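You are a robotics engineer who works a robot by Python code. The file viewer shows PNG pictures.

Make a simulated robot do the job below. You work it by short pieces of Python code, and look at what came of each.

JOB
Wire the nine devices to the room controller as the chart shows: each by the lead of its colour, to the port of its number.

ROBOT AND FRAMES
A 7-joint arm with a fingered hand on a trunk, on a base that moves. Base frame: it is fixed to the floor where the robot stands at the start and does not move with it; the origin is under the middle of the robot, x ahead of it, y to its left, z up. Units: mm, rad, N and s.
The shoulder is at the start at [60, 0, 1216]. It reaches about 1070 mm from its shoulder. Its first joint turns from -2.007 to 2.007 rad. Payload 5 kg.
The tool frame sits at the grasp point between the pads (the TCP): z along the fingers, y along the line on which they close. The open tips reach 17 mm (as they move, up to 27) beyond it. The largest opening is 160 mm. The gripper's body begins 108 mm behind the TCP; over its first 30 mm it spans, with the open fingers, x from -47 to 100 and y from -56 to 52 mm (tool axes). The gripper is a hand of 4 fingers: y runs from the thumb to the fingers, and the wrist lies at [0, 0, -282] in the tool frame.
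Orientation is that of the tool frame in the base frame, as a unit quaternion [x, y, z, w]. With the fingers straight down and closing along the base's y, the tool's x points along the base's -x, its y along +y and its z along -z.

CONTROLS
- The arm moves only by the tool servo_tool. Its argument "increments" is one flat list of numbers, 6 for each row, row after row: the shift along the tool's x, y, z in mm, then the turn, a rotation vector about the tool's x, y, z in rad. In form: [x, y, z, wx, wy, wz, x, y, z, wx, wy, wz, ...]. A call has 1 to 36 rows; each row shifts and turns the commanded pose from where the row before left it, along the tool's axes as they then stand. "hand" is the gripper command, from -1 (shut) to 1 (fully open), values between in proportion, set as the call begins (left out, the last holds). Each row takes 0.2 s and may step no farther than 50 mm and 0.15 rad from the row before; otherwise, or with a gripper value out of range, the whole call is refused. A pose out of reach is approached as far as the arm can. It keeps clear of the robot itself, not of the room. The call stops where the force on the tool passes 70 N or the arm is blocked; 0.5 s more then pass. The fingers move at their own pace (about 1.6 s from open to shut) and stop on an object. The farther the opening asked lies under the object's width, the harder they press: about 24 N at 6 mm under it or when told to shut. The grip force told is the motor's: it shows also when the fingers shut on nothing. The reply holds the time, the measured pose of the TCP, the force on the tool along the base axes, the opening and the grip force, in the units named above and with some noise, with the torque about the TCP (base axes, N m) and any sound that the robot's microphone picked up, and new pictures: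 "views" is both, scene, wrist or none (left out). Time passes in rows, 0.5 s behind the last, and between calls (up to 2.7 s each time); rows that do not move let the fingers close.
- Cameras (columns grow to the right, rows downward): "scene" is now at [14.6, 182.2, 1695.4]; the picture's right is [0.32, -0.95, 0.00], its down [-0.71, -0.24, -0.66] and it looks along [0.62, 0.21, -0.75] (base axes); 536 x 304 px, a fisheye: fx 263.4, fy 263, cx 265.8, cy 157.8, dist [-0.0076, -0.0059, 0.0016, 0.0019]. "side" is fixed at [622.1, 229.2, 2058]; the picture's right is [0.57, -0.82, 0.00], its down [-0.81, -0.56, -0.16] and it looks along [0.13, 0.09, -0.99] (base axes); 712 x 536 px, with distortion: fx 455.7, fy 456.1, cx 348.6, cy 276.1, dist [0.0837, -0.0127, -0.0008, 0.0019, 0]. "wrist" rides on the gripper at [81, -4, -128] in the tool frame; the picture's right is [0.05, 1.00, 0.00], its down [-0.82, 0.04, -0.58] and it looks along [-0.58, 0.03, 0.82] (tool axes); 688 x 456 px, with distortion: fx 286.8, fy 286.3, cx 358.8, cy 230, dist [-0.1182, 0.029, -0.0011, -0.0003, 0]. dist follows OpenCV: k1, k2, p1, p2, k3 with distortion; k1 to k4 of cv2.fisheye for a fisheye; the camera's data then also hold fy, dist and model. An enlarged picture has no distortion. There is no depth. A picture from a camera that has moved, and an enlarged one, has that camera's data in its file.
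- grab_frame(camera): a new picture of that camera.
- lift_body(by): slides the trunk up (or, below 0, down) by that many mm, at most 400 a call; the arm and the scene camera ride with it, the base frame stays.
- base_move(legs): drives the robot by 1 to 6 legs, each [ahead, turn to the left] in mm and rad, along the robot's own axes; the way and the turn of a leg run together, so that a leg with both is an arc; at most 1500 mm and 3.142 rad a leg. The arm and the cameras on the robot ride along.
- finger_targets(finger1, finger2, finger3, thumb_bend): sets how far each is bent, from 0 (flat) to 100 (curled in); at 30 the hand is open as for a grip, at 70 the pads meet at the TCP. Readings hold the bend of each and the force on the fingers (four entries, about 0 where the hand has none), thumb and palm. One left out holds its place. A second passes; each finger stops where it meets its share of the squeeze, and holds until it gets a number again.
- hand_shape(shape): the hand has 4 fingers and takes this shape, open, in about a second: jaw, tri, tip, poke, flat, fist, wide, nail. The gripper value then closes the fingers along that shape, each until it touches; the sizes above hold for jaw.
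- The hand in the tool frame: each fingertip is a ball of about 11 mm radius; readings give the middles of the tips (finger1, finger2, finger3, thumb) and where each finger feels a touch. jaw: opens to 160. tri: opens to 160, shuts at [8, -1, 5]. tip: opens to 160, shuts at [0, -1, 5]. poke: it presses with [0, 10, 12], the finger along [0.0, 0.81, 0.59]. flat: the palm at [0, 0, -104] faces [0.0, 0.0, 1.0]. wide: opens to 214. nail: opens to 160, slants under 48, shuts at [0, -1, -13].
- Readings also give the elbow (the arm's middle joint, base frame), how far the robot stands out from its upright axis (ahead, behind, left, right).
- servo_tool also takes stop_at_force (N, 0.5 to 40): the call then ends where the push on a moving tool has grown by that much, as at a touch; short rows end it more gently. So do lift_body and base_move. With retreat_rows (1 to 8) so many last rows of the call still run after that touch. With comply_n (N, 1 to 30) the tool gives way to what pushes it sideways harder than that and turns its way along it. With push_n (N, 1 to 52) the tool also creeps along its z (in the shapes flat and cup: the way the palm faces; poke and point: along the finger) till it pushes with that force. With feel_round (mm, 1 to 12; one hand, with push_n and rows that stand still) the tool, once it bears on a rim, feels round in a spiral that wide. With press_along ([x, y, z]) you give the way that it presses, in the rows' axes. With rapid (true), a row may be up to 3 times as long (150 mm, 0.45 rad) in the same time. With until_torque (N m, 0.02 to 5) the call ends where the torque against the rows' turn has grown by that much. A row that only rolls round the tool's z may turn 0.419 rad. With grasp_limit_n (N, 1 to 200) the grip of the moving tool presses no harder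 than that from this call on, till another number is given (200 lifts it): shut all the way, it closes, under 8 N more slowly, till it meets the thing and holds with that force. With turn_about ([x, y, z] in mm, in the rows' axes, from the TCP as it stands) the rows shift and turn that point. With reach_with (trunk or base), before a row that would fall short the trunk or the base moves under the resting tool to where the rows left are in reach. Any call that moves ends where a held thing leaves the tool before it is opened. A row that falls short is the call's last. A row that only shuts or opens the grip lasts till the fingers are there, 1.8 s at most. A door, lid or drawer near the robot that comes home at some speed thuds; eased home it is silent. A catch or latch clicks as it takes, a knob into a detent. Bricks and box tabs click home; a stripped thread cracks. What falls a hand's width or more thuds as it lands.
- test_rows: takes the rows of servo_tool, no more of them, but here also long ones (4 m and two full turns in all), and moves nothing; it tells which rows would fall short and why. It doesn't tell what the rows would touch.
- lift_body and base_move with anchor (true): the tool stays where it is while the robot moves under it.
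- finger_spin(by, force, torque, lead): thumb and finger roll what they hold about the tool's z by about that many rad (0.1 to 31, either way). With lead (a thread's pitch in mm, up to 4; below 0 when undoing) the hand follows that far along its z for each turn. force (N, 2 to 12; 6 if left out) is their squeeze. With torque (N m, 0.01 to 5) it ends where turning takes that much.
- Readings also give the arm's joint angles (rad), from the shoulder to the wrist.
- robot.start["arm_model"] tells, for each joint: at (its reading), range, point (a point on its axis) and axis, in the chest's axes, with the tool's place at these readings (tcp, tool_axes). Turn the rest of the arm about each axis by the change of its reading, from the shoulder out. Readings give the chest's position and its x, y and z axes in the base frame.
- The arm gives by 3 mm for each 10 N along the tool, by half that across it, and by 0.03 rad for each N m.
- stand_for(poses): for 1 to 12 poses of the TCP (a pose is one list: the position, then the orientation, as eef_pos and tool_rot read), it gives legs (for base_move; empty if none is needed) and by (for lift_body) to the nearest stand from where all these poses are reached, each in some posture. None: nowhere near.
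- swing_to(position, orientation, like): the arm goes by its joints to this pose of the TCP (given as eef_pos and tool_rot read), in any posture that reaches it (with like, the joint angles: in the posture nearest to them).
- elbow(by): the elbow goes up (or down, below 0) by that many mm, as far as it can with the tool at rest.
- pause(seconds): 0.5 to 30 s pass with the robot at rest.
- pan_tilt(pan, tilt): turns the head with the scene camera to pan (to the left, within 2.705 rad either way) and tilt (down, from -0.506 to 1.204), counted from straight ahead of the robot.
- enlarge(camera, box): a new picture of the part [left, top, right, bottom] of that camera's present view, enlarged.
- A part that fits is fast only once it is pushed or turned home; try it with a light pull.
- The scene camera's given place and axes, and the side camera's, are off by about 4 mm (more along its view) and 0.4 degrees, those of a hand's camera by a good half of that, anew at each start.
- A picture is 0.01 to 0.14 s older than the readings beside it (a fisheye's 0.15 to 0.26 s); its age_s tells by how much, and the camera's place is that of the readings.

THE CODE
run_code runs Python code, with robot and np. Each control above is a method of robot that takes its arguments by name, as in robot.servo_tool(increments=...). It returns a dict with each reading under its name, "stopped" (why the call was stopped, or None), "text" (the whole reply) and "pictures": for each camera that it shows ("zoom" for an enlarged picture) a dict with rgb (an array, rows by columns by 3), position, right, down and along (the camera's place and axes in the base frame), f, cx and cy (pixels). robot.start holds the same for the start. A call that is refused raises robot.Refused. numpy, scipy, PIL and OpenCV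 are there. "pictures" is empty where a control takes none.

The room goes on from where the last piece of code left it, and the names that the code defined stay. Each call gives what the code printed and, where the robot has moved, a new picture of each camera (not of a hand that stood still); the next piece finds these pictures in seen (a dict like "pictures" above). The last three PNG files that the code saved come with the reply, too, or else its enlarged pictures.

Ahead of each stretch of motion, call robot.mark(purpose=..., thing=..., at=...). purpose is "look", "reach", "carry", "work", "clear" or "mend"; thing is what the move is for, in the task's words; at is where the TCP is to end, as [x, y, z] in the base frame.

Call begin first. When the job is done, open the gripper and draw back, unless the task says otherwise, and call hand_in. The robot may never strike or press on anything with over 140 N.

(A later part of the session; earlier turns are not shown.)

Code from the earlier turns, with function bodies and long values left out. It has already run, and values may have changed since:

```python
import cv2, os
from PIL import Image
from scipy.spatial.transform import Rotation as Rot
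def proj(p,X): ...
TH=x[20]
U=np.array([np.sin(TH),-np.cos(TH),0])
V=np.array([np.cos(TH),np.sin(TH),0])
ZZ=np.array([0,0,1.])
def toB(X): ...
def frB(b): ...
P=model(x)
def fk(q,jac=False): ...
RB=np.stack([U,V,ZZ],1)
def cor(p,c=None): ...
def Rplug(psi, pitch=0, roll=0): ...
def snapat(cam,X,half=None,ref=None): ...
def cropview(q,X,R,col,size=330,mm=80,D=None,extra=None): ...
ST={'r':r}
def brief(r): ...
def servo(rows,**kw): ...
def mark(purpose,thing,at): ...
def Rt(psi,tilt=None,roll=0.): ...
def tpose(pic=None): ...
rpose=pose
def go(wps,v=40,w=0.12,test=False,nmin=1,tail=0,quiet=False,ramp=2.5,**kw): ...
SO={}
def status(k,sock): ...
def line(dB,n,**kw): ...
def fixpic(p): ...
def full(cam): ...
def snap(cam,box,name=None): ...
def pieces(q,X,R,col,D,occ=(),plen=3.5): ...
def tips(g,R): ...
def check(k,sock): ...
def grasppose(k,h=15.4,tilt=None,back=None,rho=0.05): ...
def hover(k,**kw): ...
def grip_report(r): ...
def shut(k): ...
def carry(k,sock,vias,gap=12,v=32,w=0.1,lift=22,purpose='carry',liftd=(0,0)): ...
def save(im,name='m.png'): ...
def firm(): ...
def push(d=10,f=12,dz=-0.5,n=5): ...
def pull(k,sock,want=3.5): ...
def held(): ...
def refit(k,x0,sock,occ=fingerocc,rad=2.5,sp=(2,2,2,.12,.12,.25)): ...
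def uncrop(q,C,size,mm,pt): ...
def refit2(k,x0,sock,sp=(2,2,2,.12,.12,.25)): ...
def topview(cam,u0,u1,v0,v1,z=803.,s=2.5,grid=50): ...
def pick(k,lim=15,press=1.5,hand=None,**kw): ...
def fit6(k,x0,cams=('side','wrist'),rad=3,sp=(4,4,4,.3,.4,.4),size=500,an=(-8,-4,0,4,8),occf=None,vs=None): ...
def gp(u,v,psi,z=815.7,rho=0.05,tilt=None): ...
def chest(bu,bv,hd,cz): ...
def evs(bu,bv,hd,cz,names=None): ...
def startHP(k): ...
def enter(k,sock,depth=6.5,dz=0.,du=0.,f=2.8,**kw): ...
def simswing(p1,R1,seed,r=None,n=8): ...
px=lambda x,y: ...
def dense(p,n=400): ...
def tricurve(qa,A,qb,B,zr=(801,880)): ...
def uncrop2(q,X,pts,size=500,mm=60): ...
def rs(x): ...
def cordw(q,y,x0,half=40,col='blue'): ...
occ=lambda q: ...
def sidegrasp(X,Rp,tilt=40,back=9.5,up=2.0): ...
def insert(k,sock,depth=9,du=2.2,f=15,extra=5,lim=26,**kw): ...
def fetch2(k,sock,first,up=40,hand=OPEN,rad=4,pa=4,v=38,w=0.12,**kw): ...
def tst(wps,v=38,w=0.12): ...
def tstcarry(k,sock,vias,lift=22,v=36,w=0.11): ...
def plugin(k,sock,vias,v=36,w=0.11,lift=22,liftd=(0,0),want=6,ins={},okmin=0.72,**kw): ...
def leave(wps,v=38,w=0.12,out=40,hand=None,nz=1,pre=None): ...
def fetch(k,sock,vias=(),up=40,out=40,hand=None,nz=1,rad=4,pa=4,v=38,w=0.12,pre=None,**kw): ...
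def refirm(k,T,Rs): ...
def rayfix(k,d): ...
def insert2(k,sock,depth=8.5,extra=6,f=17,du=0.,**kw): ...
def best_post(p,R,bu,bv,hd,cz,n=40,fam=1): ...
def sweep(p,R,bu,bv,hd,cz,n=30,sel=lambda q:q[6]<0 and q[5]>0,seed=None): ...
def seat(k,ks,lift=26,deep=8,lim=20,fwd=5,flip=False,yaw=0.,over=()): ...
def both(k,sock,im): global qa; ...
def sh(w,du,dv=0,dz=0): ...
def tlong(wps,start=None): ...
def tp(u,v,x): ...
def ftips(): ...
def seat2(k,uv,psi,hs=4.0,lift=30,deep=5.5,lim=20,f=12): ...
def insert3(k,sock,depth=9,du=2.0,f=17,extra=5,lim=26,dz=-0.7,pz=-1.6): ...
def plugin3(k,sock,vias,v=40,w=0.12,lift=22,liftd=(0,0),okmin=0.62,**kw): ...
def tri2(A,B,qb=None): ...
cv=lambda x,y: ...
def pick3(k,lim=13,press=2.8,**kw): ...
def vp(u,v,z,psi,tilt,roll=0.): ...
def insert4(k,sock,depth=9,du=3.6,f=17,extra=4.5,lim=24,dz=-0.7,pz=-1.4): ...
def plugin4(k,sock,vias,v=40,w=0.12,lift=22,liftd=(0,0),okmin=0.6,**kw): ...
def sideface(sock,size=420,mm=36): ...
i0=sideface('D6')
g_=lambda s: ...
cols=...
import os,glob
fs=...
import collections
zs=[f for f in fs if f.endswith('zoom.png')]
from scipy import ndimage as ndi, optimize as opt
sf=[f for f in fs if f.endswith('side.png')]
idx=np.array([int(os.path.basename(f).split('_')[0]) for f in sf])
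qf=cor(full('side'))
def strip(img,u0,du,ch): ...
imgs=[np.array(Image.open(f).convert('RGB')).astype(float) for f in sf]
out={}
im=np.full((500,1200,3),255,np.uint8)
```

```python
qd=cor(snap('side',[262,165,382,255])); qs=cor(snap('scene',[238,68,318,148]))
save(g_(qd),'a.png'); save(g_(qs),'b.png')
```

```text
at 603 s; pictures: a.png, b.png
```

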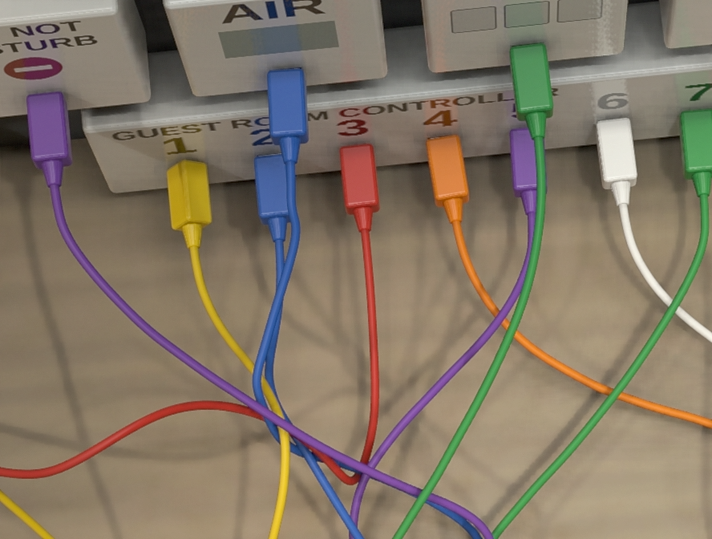

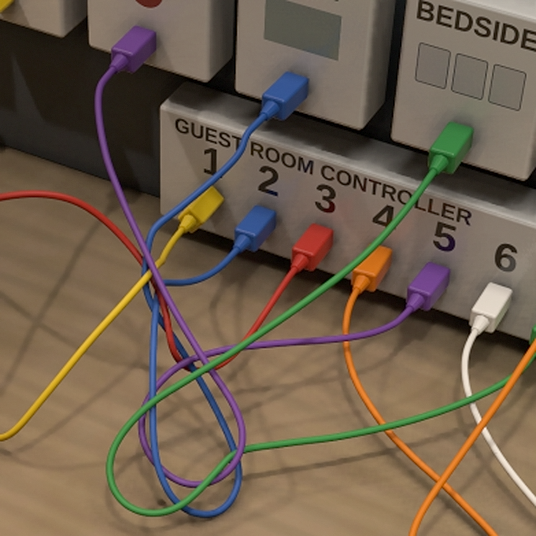

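```python
def tri3(A,B,zr): return tricurve(qd,np.array(A,float),qs,np.array(B,float),zr=zr)
CORD={}
CORD['blueD']=tri3([(291,165),(294,220),(290,255),(275,305),(261,360),(258,395),(272,432)],[(266,117),(250,137),(238,158),(213,180),(180,207),(153,228),(146,255),(150,290),(180,345)],(835,950))
CORD['blueP']=tri3([(279,243),(280,280),(274,330),(269,375),(280,412)],[(236,250),(218,268),(195,281),(168,283),(150,275)],(815,870))
CORD['redP']=tri3([(366,235),(372,300),(375,380),(371,440),(358,478)],[(294,270),(275,300),(255,332),(235,355),(215,367),(185,365)],(805,870))
CORD['greenD']=tri3([(538,140),(540,210),(530,280),(500,355),(460,435),(425,495)],[(436,172),(410,205),(380,240),(330,283),(270,325),(205,368),(150,403)],(840,950))
CORD['purpP']=tri3([(531,215),(524,280),(490,335),(440,390),(390,442)],[(411,308),(390,328),(350,338),(290,342),(230,349),(190,360)],(815,870))
CORD['purpD']=tri3([(55,190),(65,235),(110,295),(180,357),(250,402),(320,445),(400,483)],[(112,70),(99,100),(104,150),(125,210),(155,275),(190,335),(225,390)],(840,950))
CORD['yelP']=tri3([(195,250),(205,300),(235,350),(268,392),(285,440)],[(180,232),(165,255),(148,278),(110,320),(70,365)],(815,870))
for k,v in CORD.items(): print(k); print(v.round(0))
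```

```text
blueD
[[-106.  -42.  944.    0.]
 [-107.  -63.  936.    0.]
 [-111.  -77.  929.    0.]
 [-120.  -96.  922.    0.]
 [-128. -118.  916.    0.]
 [-137. -111.  836.    0.]
 [-128. -144.  892.    3.]]
blueP
[[-120.  -42.  846.    1.]
 [-121.  -60.  846.    0.]
 [-126.  -84.  848.    0.]
 [-129. -110.  862.    0.]
 [-125. -130.  870.   12.]]
redP
[[ -80.  -43.  846.    1.]
 [ -80.  -72.  839.    0.]
 [ -83. -108.  828.    0.]
 [ -87. -138.  835.    0.]
 [ -94. -159.  850.    2.]]
greenD
[[   1.  -41.  941.    0.]
 [  -2.  -71.  937.    0.]
 [  -9.  -98.  926.    0.]
 [ -25. -125.  910.    0.]
 [ -46. -155.  894.    0.]
 [ -64. -177.  879.    0.]]
purpP
[[  -2.  -41.  844.    0.]
 [  -9.  -72.  846.    0.]
 [ -27.  -99.  853.    0.]
 [ -53. -124.  858.    0.]
 [ -78. -145.  858.    0.]]
purpD
[[-207.  -42.  946.    1.]
 [-206.  -61.  940.    0.]
 [-190.  -85.  925.    0.]
 [-163. -114.  919.    0.]
 [-136. -131.  898.    0.]
 [-108. -151.  886.    0.]
 [ -75. -168.  868.    0.]]
yelP
[[-159.  -41.  844.    3.]
 [-157.  -66.  847.    0.]
 [-143.  -97.  866.    0.]
 [-130. -120.  870.   14.]
 [-124. -143.  870.   21.]]
at 603 s; pictures: none, as the robot has not moved
```

```python
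CD={k:v[:,:3] for k,v in CORD.items()}
CD['blueD']=np.array([[-106,-42,944],[-107,-63,936],[-111,-77,929],[-120,-96,922],[-128,-118,912],[-128,-140,890]],float)
CD['orangeD']=np.array([[104,-42,945],[101,-70,937],[94,-110,910],[80,-160,870]],float)
CD['orangeP']=np.array([[-38,-42,845],[-33,-70,840],[-10,-98,828],[25,-120,812]],float)
CD['whiteP']=np.array([[40,-42,844],[48,-70,838],[75,-100,822]],float)
CD['greenP']=np.array([[80,-42,844],[74,-70,843],[40,-115,843],[-5,-158,845]],float)
def dn(a,n=12): return np.vstack([np.linspace(a[i],a[i+1],n) for i in range(len(a)-1)])
OB={k:(dn(v),2.2) for k,v in CD.items()}
for s in ('P1','P3','P4','P5','P6','D4','D5','D6'):
    b=toB(P[s]); OB[s]=(np.vstack([np.linspace(b+[a,-6,0],b+[a,-24,0],6) for a in (-2,2)]+[]),8.5); OB[s+'boot']=(np.linspace(b+[0,-30,0],b+[0,-41,0],4),4.5)
def handpts():
    H={}
    for n,x in (('f1',30),('f2',0),('f3',-30)): H[n]=(np.linspace([x,126,-16],[x,35,-100],24),np.linspace(11,15,24))
    H['th']=(dn(np.array([[0,-27,4],[0,-37,-15],[0,-60,-49],[0,-35,-100]],float),8),np.full(24,14.))
    g=np.array([[x,y,-124] for x in np.linspace(-30,30,5) for y in np.linspace(-36,32,6)]); H['palm']=(g,np.full(len(g),20.))
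    H['cam']=(np.array([[88,-4,-125.],[70,-4,-130]]),np.array([20,15.])); H['blk']=(np.array([[-55,0,-125.]]),np.array([14.]))
    return H
HM=handpts()
def clear(p,R):
    out=[]
    for n,(pts,rad) in HM.items():
        X=toB(p+pts@R.T)
        for k,(o,ro) in OB.items():
            d=(np.linalg.norm(X[:,None]-o[None],axis=2)-rad[:,None]-ro).min(); out.append((round(d,1),n,k))
        out.append((round(float((-X[:,1]-rad).min()),1),n,'face'))
    return sorted(out)[:5]
F3=np.array([-30,126.,-16])
def K(c,psi=5,tilt=12,roll=20):
    R=Rot.from_rotvec(-np.radians(roll)*Rplug(np.radians(psi))[:,0]).as_matrix()@Rt(np.radians(psi),np.radians(tilt),0.)
    return frB(c)-R@F3,R
for c in ([-72,-75,1010],[-76,-54,940],[-80,-52,885],[-96,-50,864],[-109,-47,852.5],[-109,-38,852.5]):
    p,R=K(c); print(c,toB(p).round(),clear(p,R))
p,R=K([-109,-32,852.5]); print('wrist',toB(p-282*R[:,2]))
qq=Rot.from_matrix(R).as_quat()
print(robot.stand_for(poses=[list(map(float,np.r_[p,qq]))])['text'][:400])
for st in [(437,-785,0.17,1006),(300,-800,0.6,1006),(230,-790,0.4,1006),(200,-830,1.0,1006),(150,-830,1.5,1006)]:
    c_,Rc_=chest(*st); sh0=c_+Rc_@fk(np.zeros(7),True)[3][1]; print(st,toB(sh0).round(),round(np.linalg.norm(sh0-(p-282*R[:,2]))))
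```

```text
[-72, -75, 1010] [  56.  -90. 1033.] [(52.2, 'blk', 'face'), (np.float64(64.0), 'f3', 'D4boot'), (64.0, 'f3', 'face'), (67.3, 'palm', 'face'), (np.float64(67.8), 'f3', 'blueD')]
[-76, -54, 940] [ 52. -69. 963.] [(np.float64(15.7), 'f3', 'D4boot'), (np.float64(17.4), 'f3', 'blueD'), (np.float64(20.3), 'f3', 'D4'), (np.float64(21.2), 'th', 'orangeD'), (np.float64(23.6), 'th', 'D6boot')]
[-80, -52, 885] [ 48. -67. 908.] [(np.float64(5.7), 'th', 'orangeD'), (np.float64(9.2), 'f1', 'greenD'), (np.float64(13.7), 'f1', 'purpP'), (np.float64(17.8), 'th', 'D6boot'), (np.float64(21.0), 'f2', 'greenD')]
[-96, -50, 864] [ 32. -65. 887.] [(np.float64(10.2), 'f1', 'redP'), (np.float64(10.3), 'f2', 'redP'), (np.float64(10.8), 'f3', 'P3boot'), (np.float64(12.3), 'f1', 'greenD'), (np.float64(12.4), 'f3', 'redP')]
[-109, -47, 852.5] [ 19. -62. 875.] [(np.float64(0.2), 'f3', 'blueP'), (np.float64(6.5), 'f2', 'blueP'), (np.float64(7.5), 'f1', 'redP'), (np.float64(12.1), 'f2', 'redP'), (np.float64(14.1), 'f3', 'P3boot')]
[-109, -38, 852.5] [ 19. -53. 875.] [(np.float64(0.6), 'f3', 'blueP'), (np.float64(4.8), 'f2', 'blueP'), (np.float64(6.8), 'f1', 'redP'), (np.float64(11.2), 'f3', 'P3'), (np.float64(11.3), 'f2', 'redP')]
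wrist [ -70.2  -113.58 1134.23]
legs: [[0.0, 1.25], [237.2, 0.0], [0.0, -1.25]]
by: 100.0
(437, -785, 0.17, 1006) [ 427. -726. 1006.] 799
(300, -800, 0.6, 1006) [ 266. -750. 1006.] 732
(230, -790, 0.4, 1006) [ 207. -735. 1006.] 692
(200, -830, 1.0, 1006) [ 150. -797. 1006.] 730
(150, -830, 1.5, 1006) [  90. -826. 1006.] 741
at 603 s; pictures: scene, wrist, side
```

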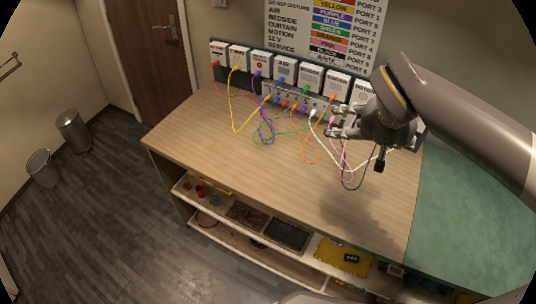

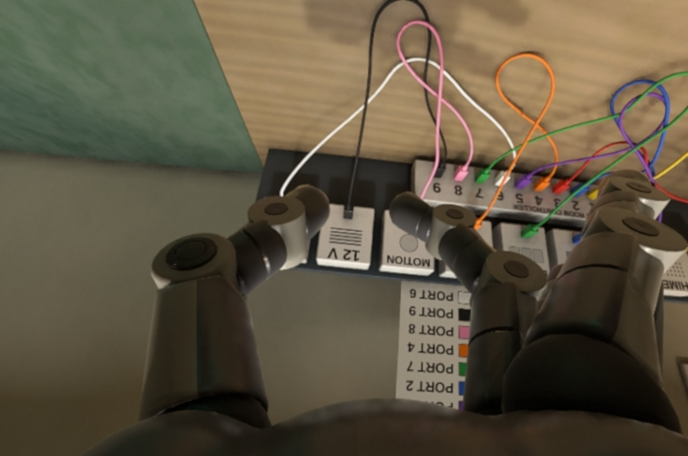

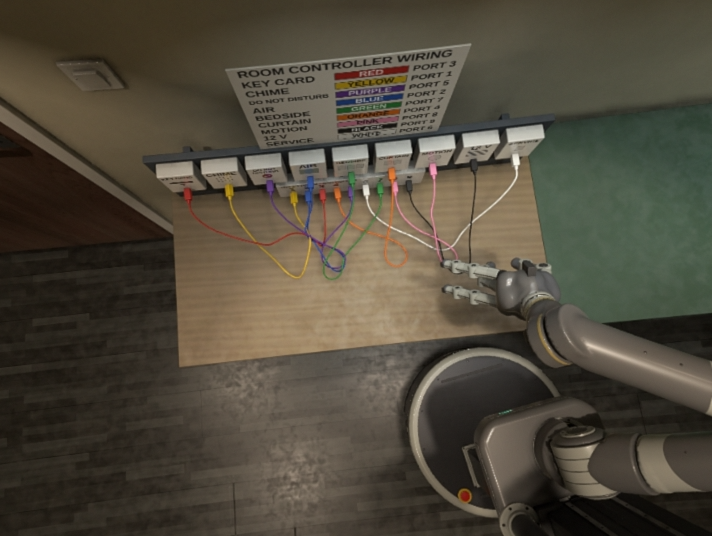

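```python
pK,RK=K([-109,-38,852.5])
mark('mend','blue lead in port 2, press it home again',pK)
r=robot.finger_targets(finger1=0,finger2=0,finger3=0,thumb_bend=68); ST['r']=r; print(r['bend'])
r=robot.base_move(legs=[[-55,0.15],[0,1.15],[170,0],[46,-1.0]]); ST['r']=r; brief(r)
print(toB(np.r_[r['robot x, y, heading'][:2],0]),r['robot x, y, heading'][2]-TH,toB(r['chest position']),r['bend'],r['fingertips'])
path=[K(c) for c in ([-70,-130,1035],[-73,-68,990],[-76,-54,940],[-80,-52,885],[-96,-50,864],[-109,-47,852.5],[-109,-20,852.5])]
print(tlong(path))
```

```text
[0.0, 42.0, 0.0, 68.0]
t=611.7 tcpB=[ -21.23 -369.37 1074.9 ] F_B=[-0.3   0.26  0.6 ] w=130.4 gf=0.0 ff=[0.1, 0.0, 0.0, 0.0, 0.0, 0.1] q=[ 1.56  0.64  2.29  2.19 -1.46  1.45 -0.8 ] stop=None
[ 245.82 -794.46    0.  ] 0.45659971791581944 [ 243.35 -794.7  1006.7 ] [0.0, 0.0, 0.0, 69.0] [[29.8, 125.9, -17.2], [0.4, 126.1, -16.0], [-29.7, 127.1, -17.1], [0.4, -14.5, 2.8]]
(9, 'every row is in reach\nfingertips at the last pose, as now bent (base frame): [[871.0, 514.0, 840.0], [890.0, 536.0, 846.0], [908.0, 560.0, 852.0], [993.0, 443.0, 876.0]]')
at 612 s; pictures: scene, wrist, side
```

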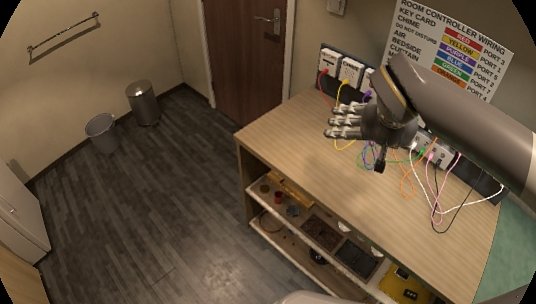

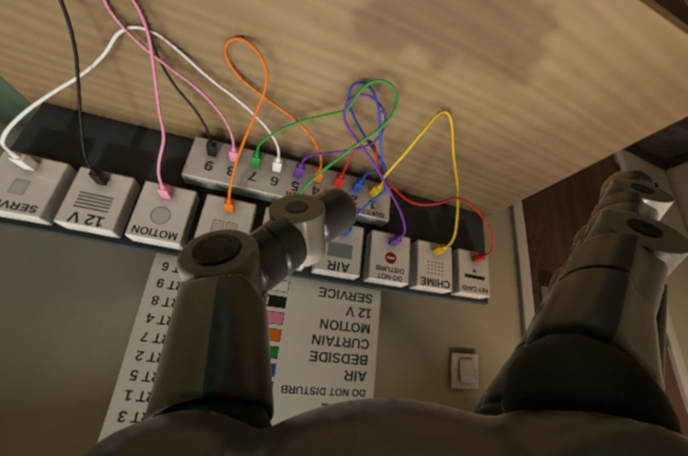

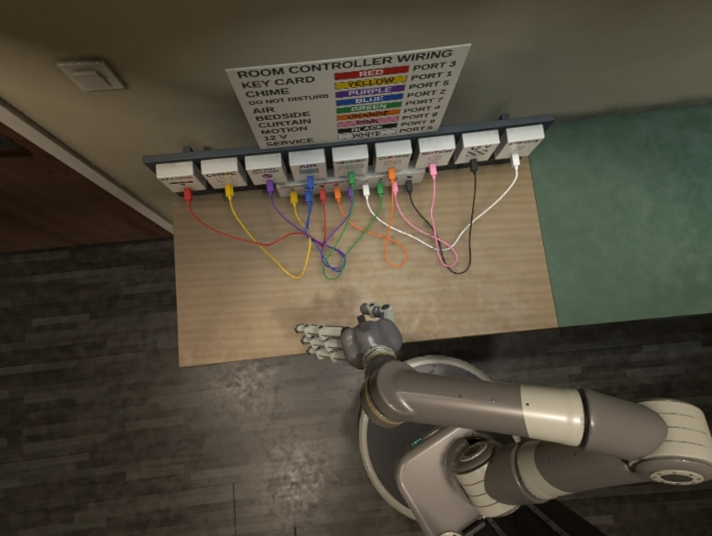

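```python
F3=np.array(ST['r']['fingertips'][2]); F3=np.array([-29.8,126.5,-16.6])
r=go([K([-72,-135,1035]),K([-74,-62,985]),K([-76,-55,950])],v=36,w=0.1,test=True,tail=0)
p,R=tpose(); print(toB(p+R@F3),clear(p,R))
if not r['stopped'] and np.linalg.norm(toB(p+R@F3)-[-76,-55,950])<6:
    r=go([K([-80,-53,888]),K([-96,-52,865]),K([-108,-50,853.5])],v=12,w=0.03,ramp=1.5,stop_at_force=3,tail=1)
    p,R=tpose(); print(toB(p+R@np.array(r['fingertips'][2])))
def look_tip():
    p,R=tpose(); C=p+R@np.array(ST['r']['fingertips'][2]); ims=[]
    for cam,hw in (('side',20),('scene',16)):
        q=cor(snapat(cam,frB([-115,-35,850]),hw)); ppm=560/70
        def ex(im,pr):
            c=pr(C)[0]; cv2.circle(im,(int(c[0]),int(c[1])),int(11*ppm),(0,255,0),1)
        ims.append(cropview(q,frB([-115,-30,850]),None,'x',size=560,mm=70,extra=ex))
    return np.hstack(ims)
save(look_tip(),'a.png')
```

```text
t=614.6 tcpB=[ 54.41 -70.25 971.9 ] F_B=[-0.16  0.27  0.1 ] w=130.3 gf=0.0 ff=[0.0, 0.0, 0.0, 0.0, 0.0, 0.1] q=[ 0.58  0.84  1.    1.18 -1.66  1.83 -1.46] stop=None
   > joints allow a turn about the tool's z of: [4.538, -1.396]
   err [ 1.74 -0.56 -0.63] [-1.9   3.02  1.34] rows 12 eef-cam [ 0.36 -0.12  0.34]
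[-74.34 -55.77 949.74] [(np.float64(18.1), 'f3', 'D4boot'), (np.float64(21.0), 'f3', 'blueD'), (np.float64(22.7), 'f3', 'D4'), (np.float64(27.3), 'th', 'orangeD'), (np.float64(28.4), 'th', 'D6boot')]
t=619.3 tcpB=[ 19.58 -64.9  875.  ] F_B=[-0.17  0.41 -0.4 ] w=130.3 gf=0.0 ff=[0.1, 0.0, 0.0, 0.1, 0.0, 0.0] q=[ 0.52  0.99  0.99  1.21 -1.74  1.73 -1.28] stop=None
   > joints allow a turn about the tool's z of: [4.363, -1.571]
   err [-1.01 -0.21 -0.48] [ 2.77 -5.1  -2.39] rows 11 eef-cam [ 0.29 -0.12 -0.2 ]
[-109.57  -50.1   852.63]
at 619 s; pictures: scene, wrist, side, a.png
```

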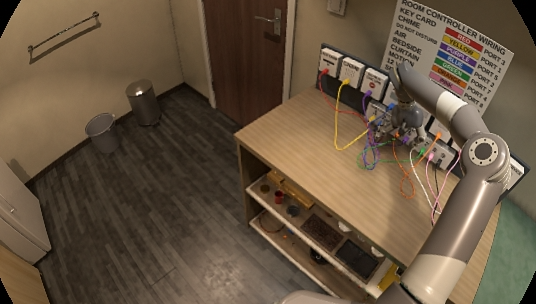

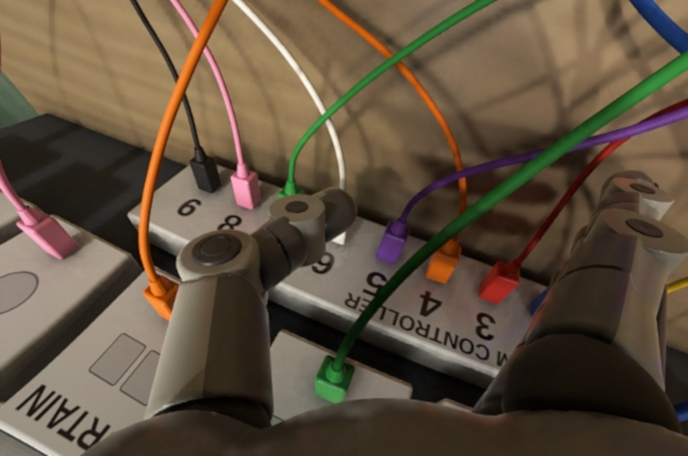

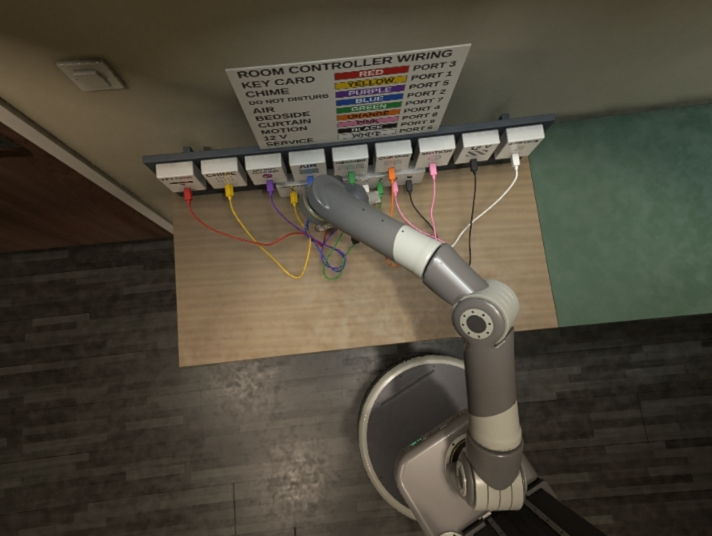

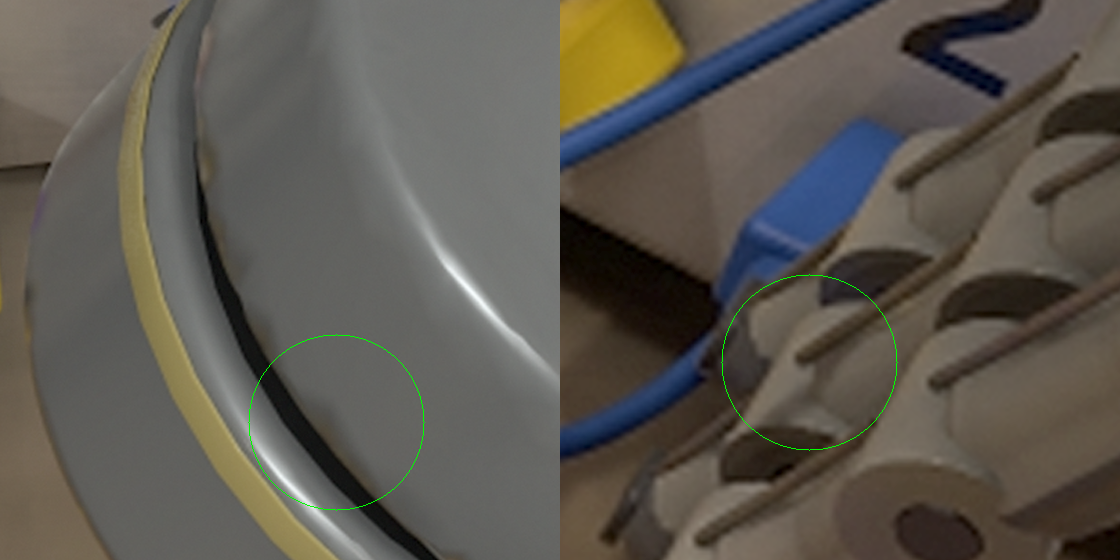

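```python
def sceneP2():
    q=cor(snapat('scene',P['P2'],10)); return cropview(q,P['P2']-V*12+ZZ*4,None,'x',size=520,mm=50)
j0=sceneP2()
mark('work','blue lead in port 2, press it home',rpose()[0]+V*11)
r=line([0.5,21,-0.3],9,stop_at_force=12)
p,R=tpose(); print(toB(p+R@np.array(r['fingertips'][2])),r['fingertips'])
j1=sceneP2(); save(np.hstack([j0,j1]),'a.png')
```

```text
t=621.9 tcpB=[ 18.96 -47.93 873.5 ] F_B=[ 2.82 -1.79  0.8 ] w=130.3 gf=2.7 ff=[0.0, 0.1, 3.7, 0.1, 0.0, 0.1] q=[ 0.51  1.01  0.97  1.15 -1.73  1.72 -1.36] stop=stopped in row 9: the force on the tool changed by as much as was asked; the commanded pose now lies on the row's line, as far along as the tool got
   > touch: [-, -, [-38.1, 133.3, -18.1], -]
   > joints allow a turn about the tool's z of: [4.363, -1.571]
   > stopped in row 9: the force on the tool changed by as much as was asked; the commanded pose now lies on the row's line, as far along as the tool got
[-114.42  -40.66  852.78] [[29.8, 125.9, -17.2], [0.4, 126.1, -16.0], [-29.8, 130.6, -20.2], [0.4, -14.5, 2.8]]
at 622 s; pictures: scene, wrist, side, a.png
```

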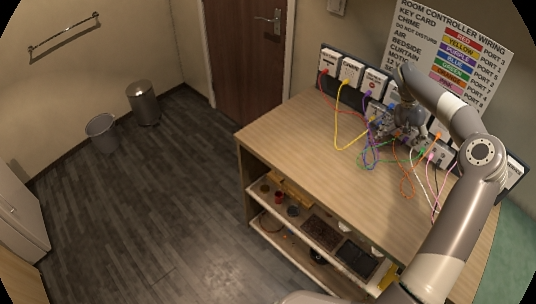

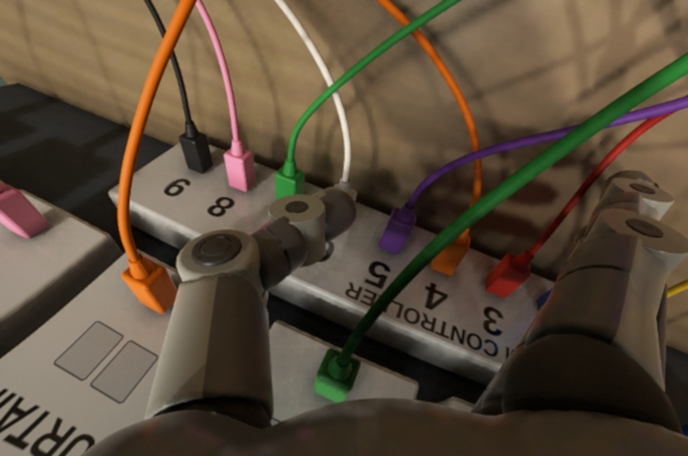

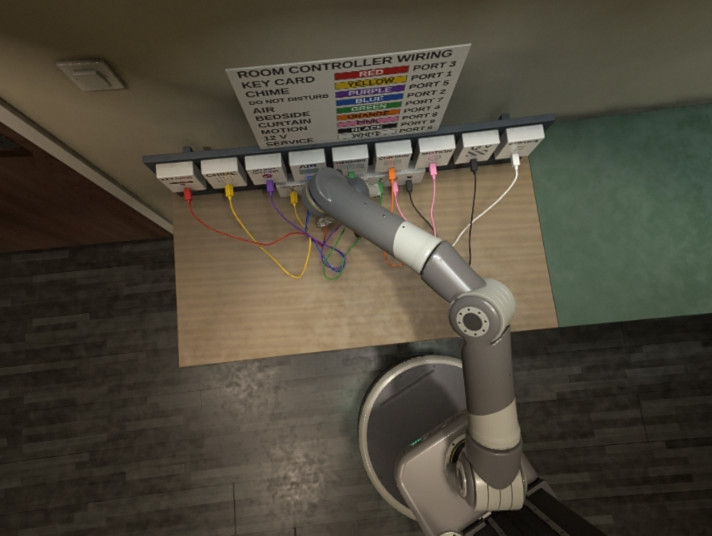

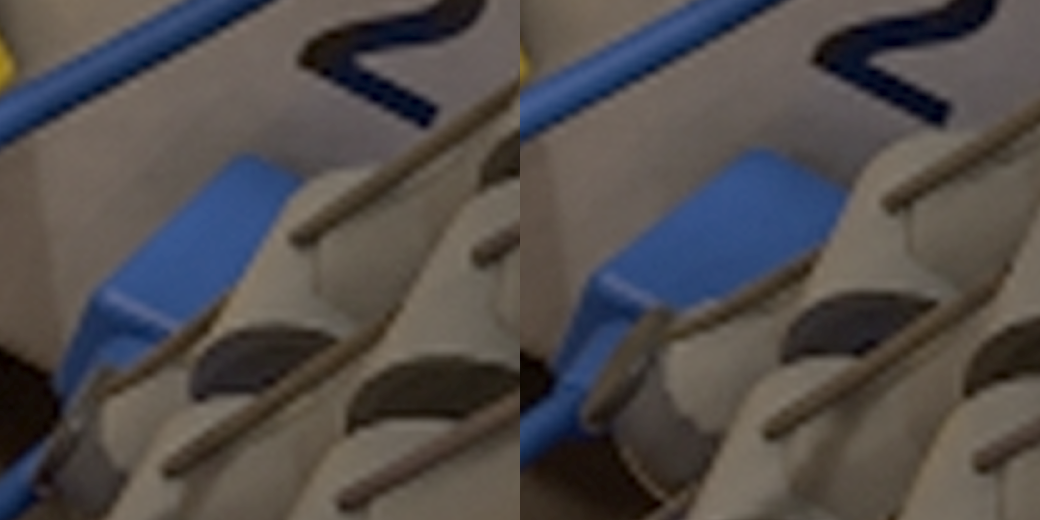

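```python
p,R=rpose(); rows=[np.r_[R.T@(RB@np.array(d)),0,0,0] for d in ([1.6,0.6,0],[1.2,1.6,0],[0.4,1.8,-0.1],[0.2,1.6,-0.1])]+[np.zeros(6)]*3
r=servo(rows,stop_at_force=15); brief(r); print(RB.T@np.array(r.get('mean force',r['contact_force'])))
p,R=tpose(); print(toB(p+R@F3))
j2=sceneP2(); save(np.hstack([j0,j1,j2])[:, :],'a.png')
```

```text
t=623.8 tcpB=[ 21.71 -45.68 874.1 ] F_B=[ 0.6  -7.54  1.7 ] w=130.3 gf=3.5 ff=[0.0, 0.1, 7.4, 0.0, 0.1, 0.0] q=[ 0.51  1.01  0.98  1.14 -1.72  1.71 -1.39] stop=None
   > mean force: [-4.23, -5.94, 1.03]
   > touch: [-, -, [-37.6, 131.8, -14.2], -]
   > joints allow a turn about the tool's z of: [4.363, -1.571]
[ 1.71 -7.09  1.03]
[-107.5   -39.18  852.73]
at 624 s; pictures: scene, wrist, side, a.png
```

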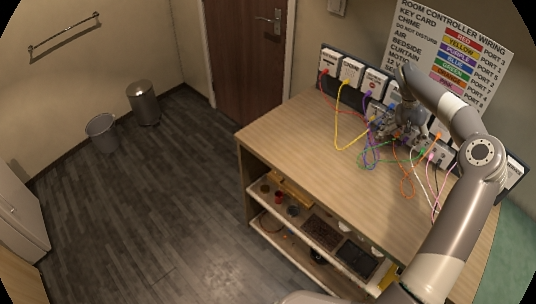

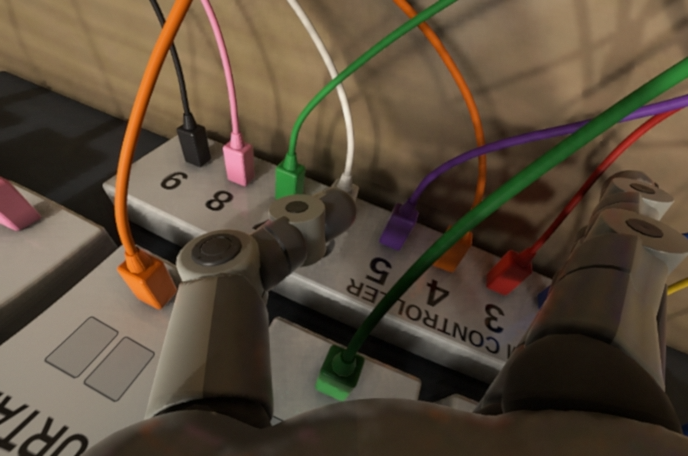

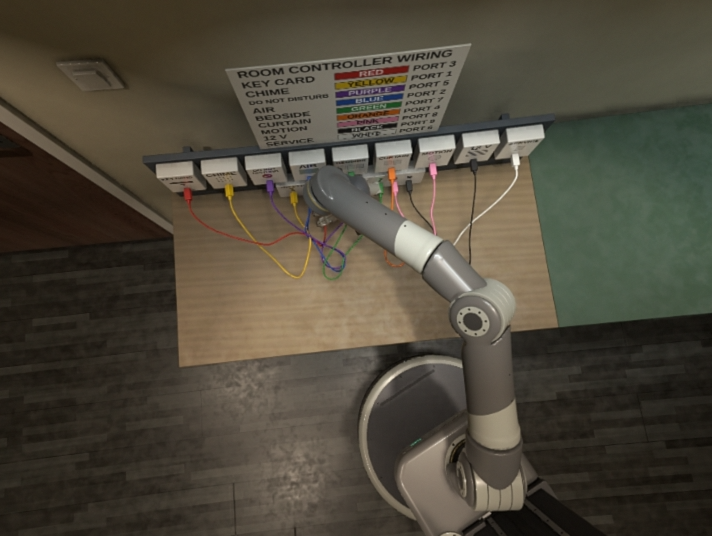

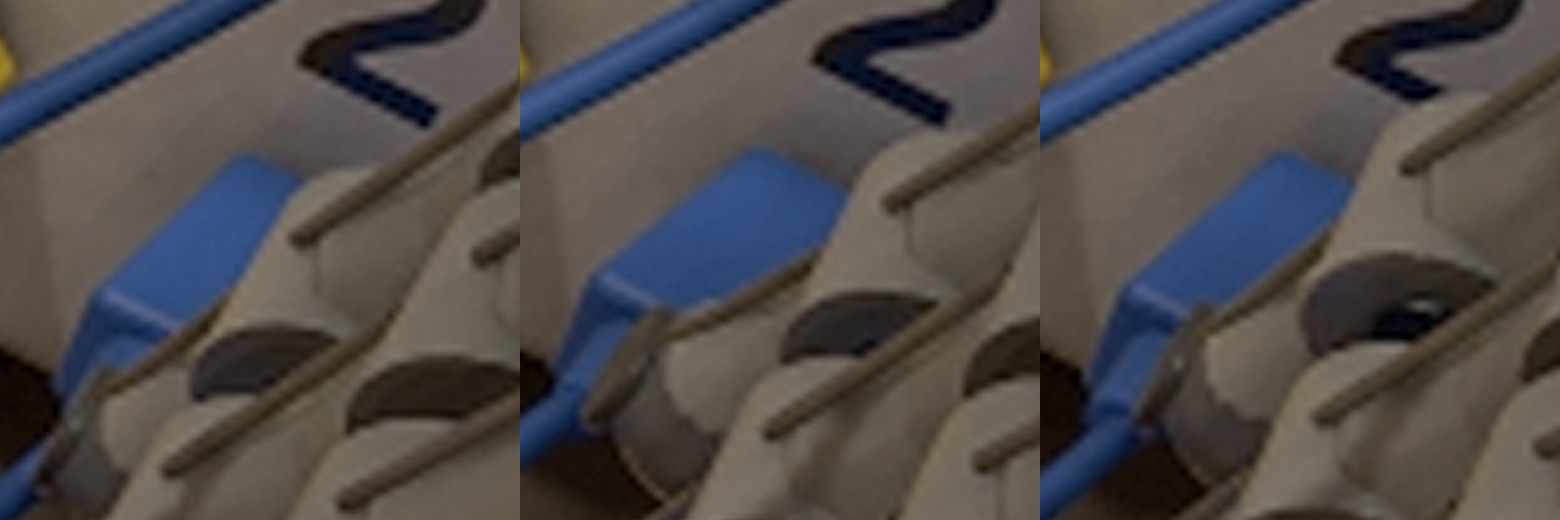

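```python
p,R=rpose(); rows=[np.r_[R.T@(RB@np.array(d)),0,0,0] for d in ([0.4,1.8,-0.1],[0.3,1.8,-0.1],[0.2,1.6,0.0])]+[np.zeros(6)]*5
r=servo(rows,stop_at_force=12); brief(r); print(RB.T@np.array(r.get('mean force',r['contact_force'])))
p,R=tpose(); print(toB(p+R@F3))
j3=sceneP2(); save(np.hstack([j0,j2,j3]),'a.png')
```

```text
t=625.5 tcpB=[ 23.67 -40.23 874.6 ] F_B=[  3.47 -11.1    1.7 ] w=130.3 gf=5.3 ff=[0.0, 0.1, 11.0, 0.1, 0.0, 0.0] q=[ 0.51  1.02  0.97  1.13 -1.72  1.7  -1.41] stop=None
   > mean force: [-5.52, -10.53, 1.68]
   > touch: [-, -, [-36.7, 133.1, -17.1], -]
   > joints allow a turn about the tool's z of: [4.363, -1.571]
[  4.33 -11.07   1.68]
[-105.33  -36.06  852.67]
at 626 s; pictures: scene, wrist, side, a.png
```

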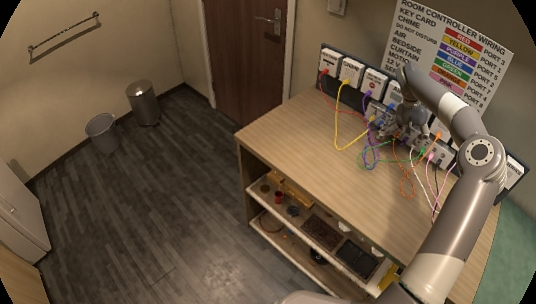

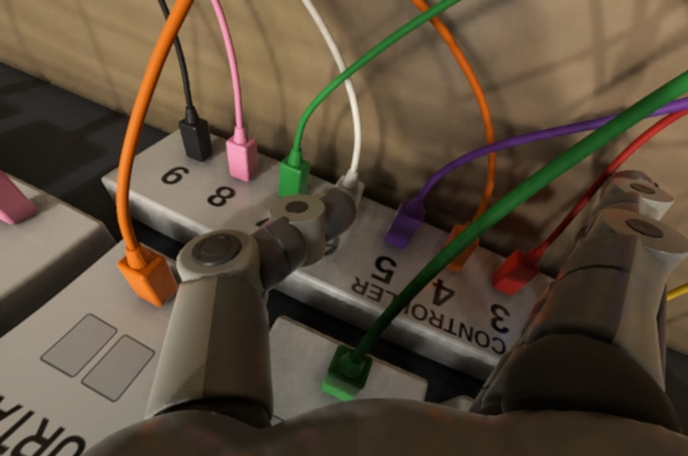

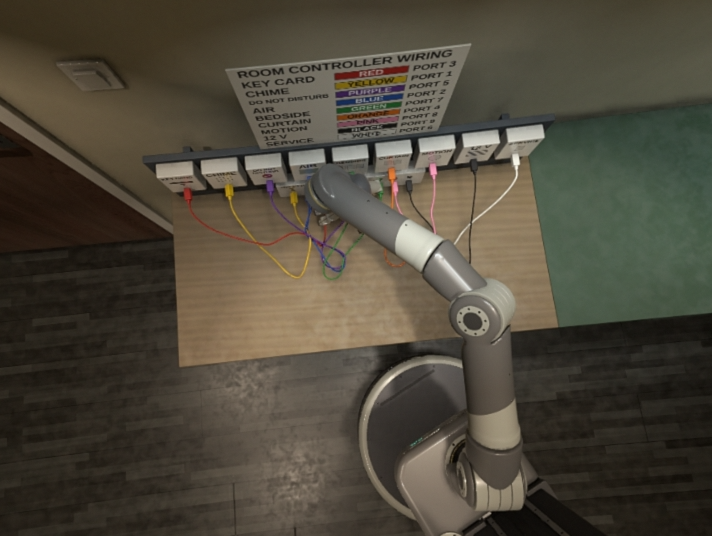

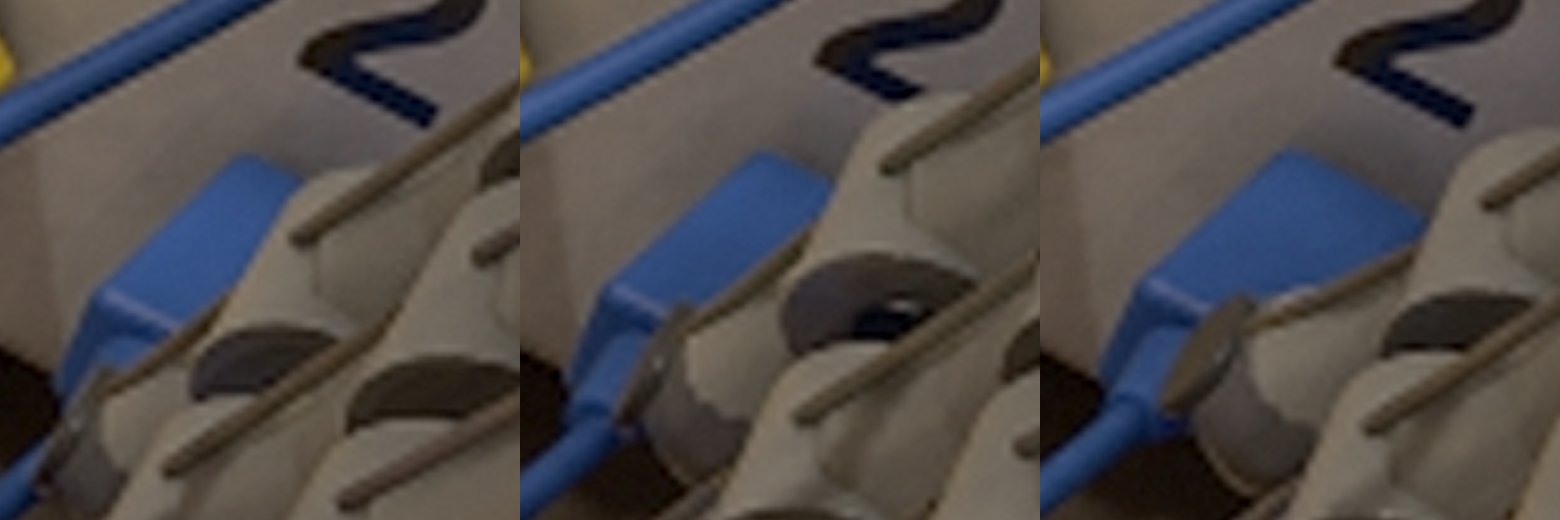

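```python
endp=(frB([120,-300,1085]),K([0,0,0],psi=12,tilt=28,roll=4)[1])
mark('clear','blue lead in port 2, draw back',endp[0])
r=go([K([-106,-52,854]),K([-95,-54,867]),K([-80,-54,890]),K([-76,-57,950]),K([-74,-68,1000])],v=18,w=0.04,ramp=2.0,test=True)
if r is not None and not r['stopped']:
    r=go([K([-60,-140,1040]),endp],v=38,w=0.1,test=True,tail=2,hand=0.3)
ims=[]
for s in ('P1','P2','P3','P4','P5','D4','D5','D6'):
    qs_=[cor(snapat('side',P[s],14)) for _ in range(3)]
    im=np.mean([cropview(q,P[s]-V*2,None,'x',size=320,mm=26).astype(float) for q in qs_],0).astype(np.uint8); cv2.putText(im,s,(4,18),0,0.6,(0,255,255),2); ims.append(im)
save(np.vstack([np.hstack(ims[:4]),np.hstack(ims[4:])]),'a.png')
for s,c in cols.items():
    if c=='yellow': continue
    b=toB(SO.get(s,P[s])); q=[cor(snapat('side',P[s]-V*15,24))]
    print(s,end=' '); fit6(c+'1',np.array([b[0],-15.5,b[2],0,0,0]),vs=q,rad=1.5,sp=(1,3,0.15,.05,.02,.05),an=(-2,2))
save(g_(snap('side',[150,120,550,300])),'b.png')
```

```text
t=628.6 tcpB=[  50.5   -82.22 1020.2 ] F_B=[ 0.51 -0.18 -0.2 ] w=130.3 gf=0.0 ff=[0.0, 0.0, 0.0, 0.1, 0.1, 0.1] q=[ 0.54  0.78  0.96  1.12 -1.65  1.93 -1.52] stop=None
   > joints allow a turn about the tool's z of: [4.538, -1.396]
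   err [-3.78  0.42 -1.94] [  5.8   -5.16 -46.73] rows 13 eef-cam [-0.02 -0.08 -0.05]
t=631.4 tcpB=[ 122.56 -301.17 1086.8 ] F_B=[ 0.78 -0.02 -0.3 ] w=104.6 gf=0.1 ff=[0.1, 0.0, 0.0, 0.0, 0.0, 0.0] q=[ 1.79  0.8   2.22  2.1  -1.48  1.57 -1.16] stop=None
   > mean force: [-0.5, 0.32, 0.06]
   > joints allow a turn about the tool's z of: [4.189, -1.745]
   err [ 2.4  -0.91  1.71] [6.62 4.4  1.36] rows 11 eef-cam [ 0.16 -0.25  0.09]
P2 blue1 [-119.8  -14.6  844.7] [-0.4 -1.7 -1.7] ok 0.63 lowest [37.1 39.6]
P3 red1 [-80.  -15.1 844.6] [ 0.4 -0.8  1.3] ok 0.79 lowest [37.3 39.9]
P4 orange1 [-38.6 -15.5 844.9] [ 3.3 -0.5 -1. ] ok 0.76 lowest [37.7 40.4]
P5 purple1 [ -1.  -15.2 844.8] [-3.1 -0.4  0.4] ok 0.65 lowest [37.7 40.4]
P6 white1 [ 40.6 -15.  843.7] [ 0.5 -0.6  0.7] ok 0.76 lowest [36.5 39.2]
P7 green1 [ 79.9 -14.9 844.3] [-2.7 -1.3 -5.8] ok 0.65 lowest [36.4 39. ]
P8 pink1 [120.  -15.  844.7] [-0.2  1.8 -2. ] ok 0.69 lowest [37.1 40.8]
P9 black1 [160.2 -15.3 845.3] [ 0.1 -1.2 -2.5] ok 0.79 lowest [37.8 41.8]
D1 red1 [-414.6  -15.8  945.3] [ 2.8 -0.   1. ] ok 0.61 lowest [138.2 141. ]
D3 purple1 [-207.7  -15.8  946.2] [ 0.7 -1.2 -0.1] ok 0.72 lowest [138.9 141.5]
D4 blue1 [-105.4  -15.6  944.8] [-2.3 -0.4  2.7] ok 0.66 lowest [137.4 140.2]
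D5 green1 [  0.6 -15.8 945.2] [ 0.1  0.7 -1.7] ok 0.68 lowest [137.8 141. ]
D6 orange1 [103.5 -15.9 945. ] [-3.7  0.9 -7. ] ok 0.6 lowest [137.  140.4]
D7 pink1 [208.  -15.9 944.9] [-0.2  0.6 -0.1] ok 0.66 lowest [137.8 140.9]
D8 black1 [311.8 -15.9 945. ] [-1.   0.2 -3.1] ok 0.74 lowest [137.6 142. ]
D9 white1 [415.8 -15.3 945. ] [-1.1 -0.9 -0.5] ok 0.56 lowest [137.8 140.4]
at 631 s; pictures: scene, wrist, side, a.png, b.png
```

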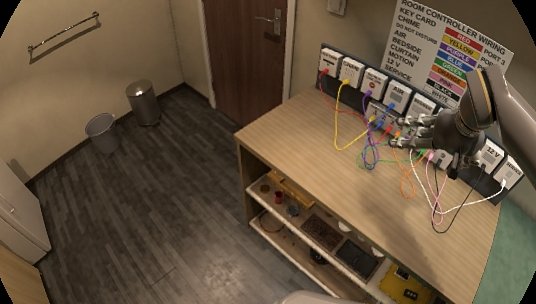

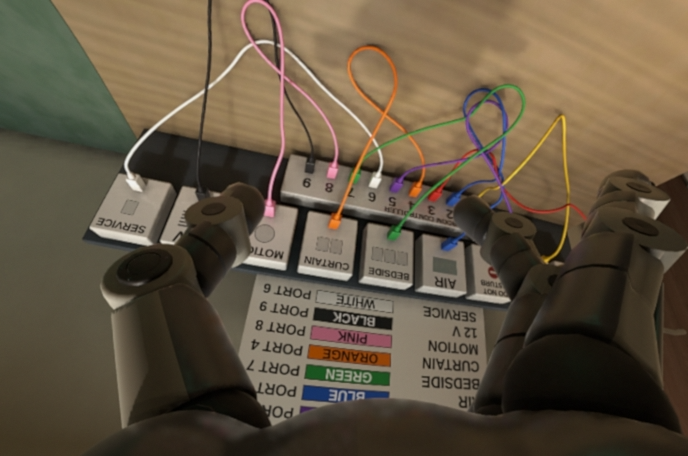

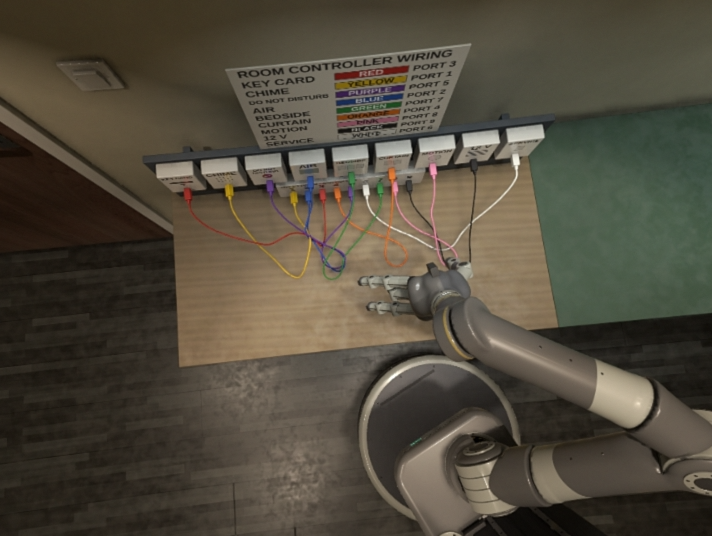

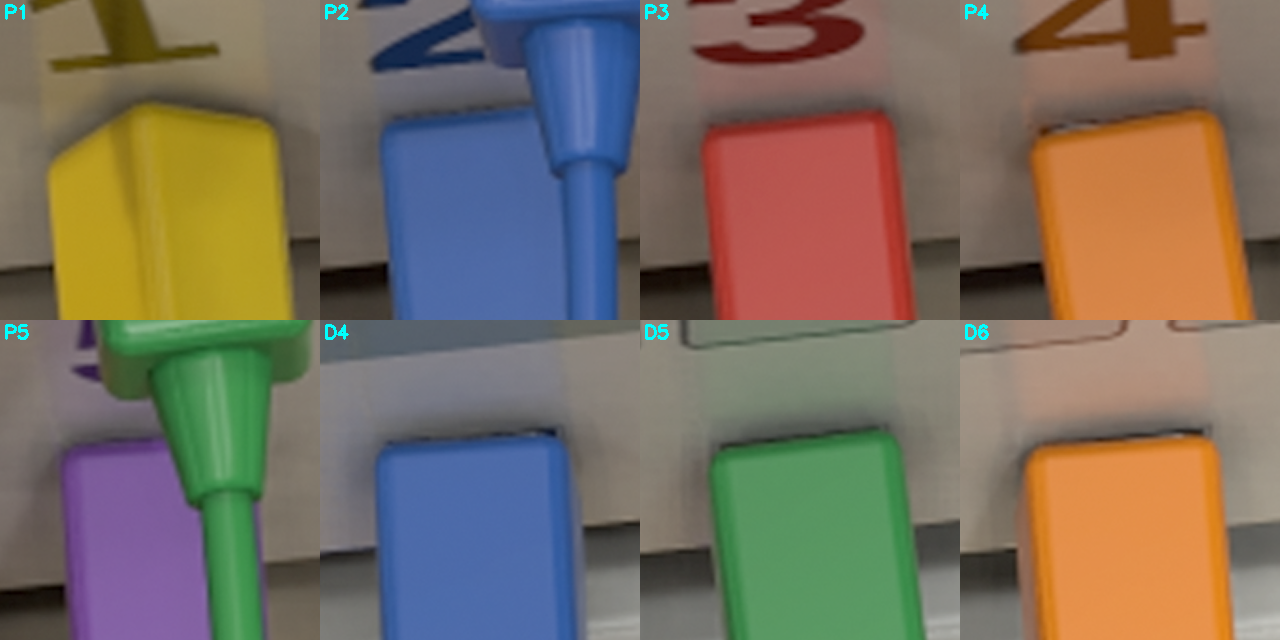

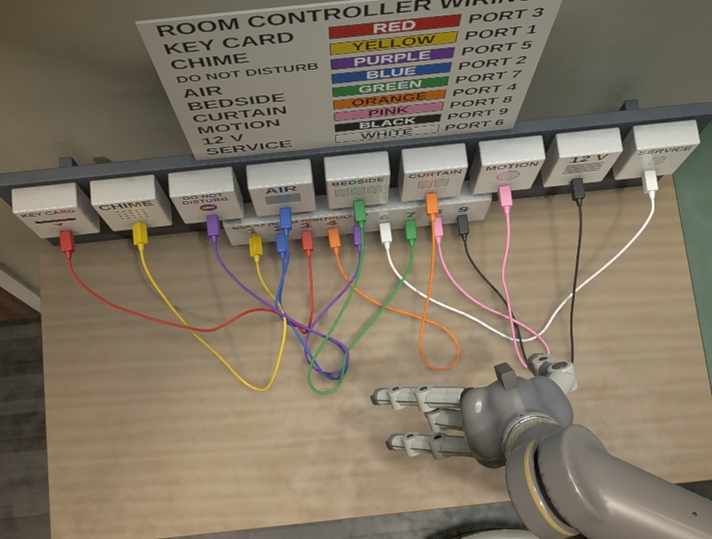

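```python
def gap(s,img=None):
    q=cor(snapat('side',P[s],30)); C=P[s]-V*4; size,mm=420,36
    im=cropview(q,C,None,'x',size=size,mm=mm) if img is None else img
    u0,v0=proj(q,C); sc=size/(mm*q['f']/np.dot(C-q['position'],q['along'])); S=SO.get(s,P[s]); res=[]
    vv=np.arange(-5,2.5,0.05)
    for du in (-4,-2,0,2,4):
        uv=(proj(q,S+du*U+6.0*ZZ+vv[:,None]*V)-[u0,v0])*sc+size/2
        c=np.stack([ndi.map_coordinates(im[...,k].astype(float),[uv[:,1],uv[:,0]],order=1) for k in range(3)],1)
        f=c.max(1)-c.min(1); m=f[(vv>-4.5)&(vv<-2.5)].mean(); lo=f[vv>1.0].min(); i=np.argmax((f<(0.55*m+0.45*lo))&(vv>-2.5)); res.append(vv[i])
    return np.round(np.median(res),2)
print('D6 pressed home',gap('D6',i0))
for s in ('D1','D3','D4','D5','D6','D7','P2','P3','P4','P7'): print(s,gap(s))
save(np.vstack([np.hstack([sideface(s,size=250,mm=34) for s in grp]) for grp in (('D1','D2','D3','D4','D5'),('D6','D7','D8','D9','P1'))]),'a.png')
```

```text
D6 pressed home -0.45
D1 -1.1
D3 -0.85
D4 -0.8
D5 -1.0
D6 -1.05
D7 -0.85
P2 -0.1
P3 -0.5
P4 -0.8
P7 -0.4
at 631 s; pictures: a.png
```

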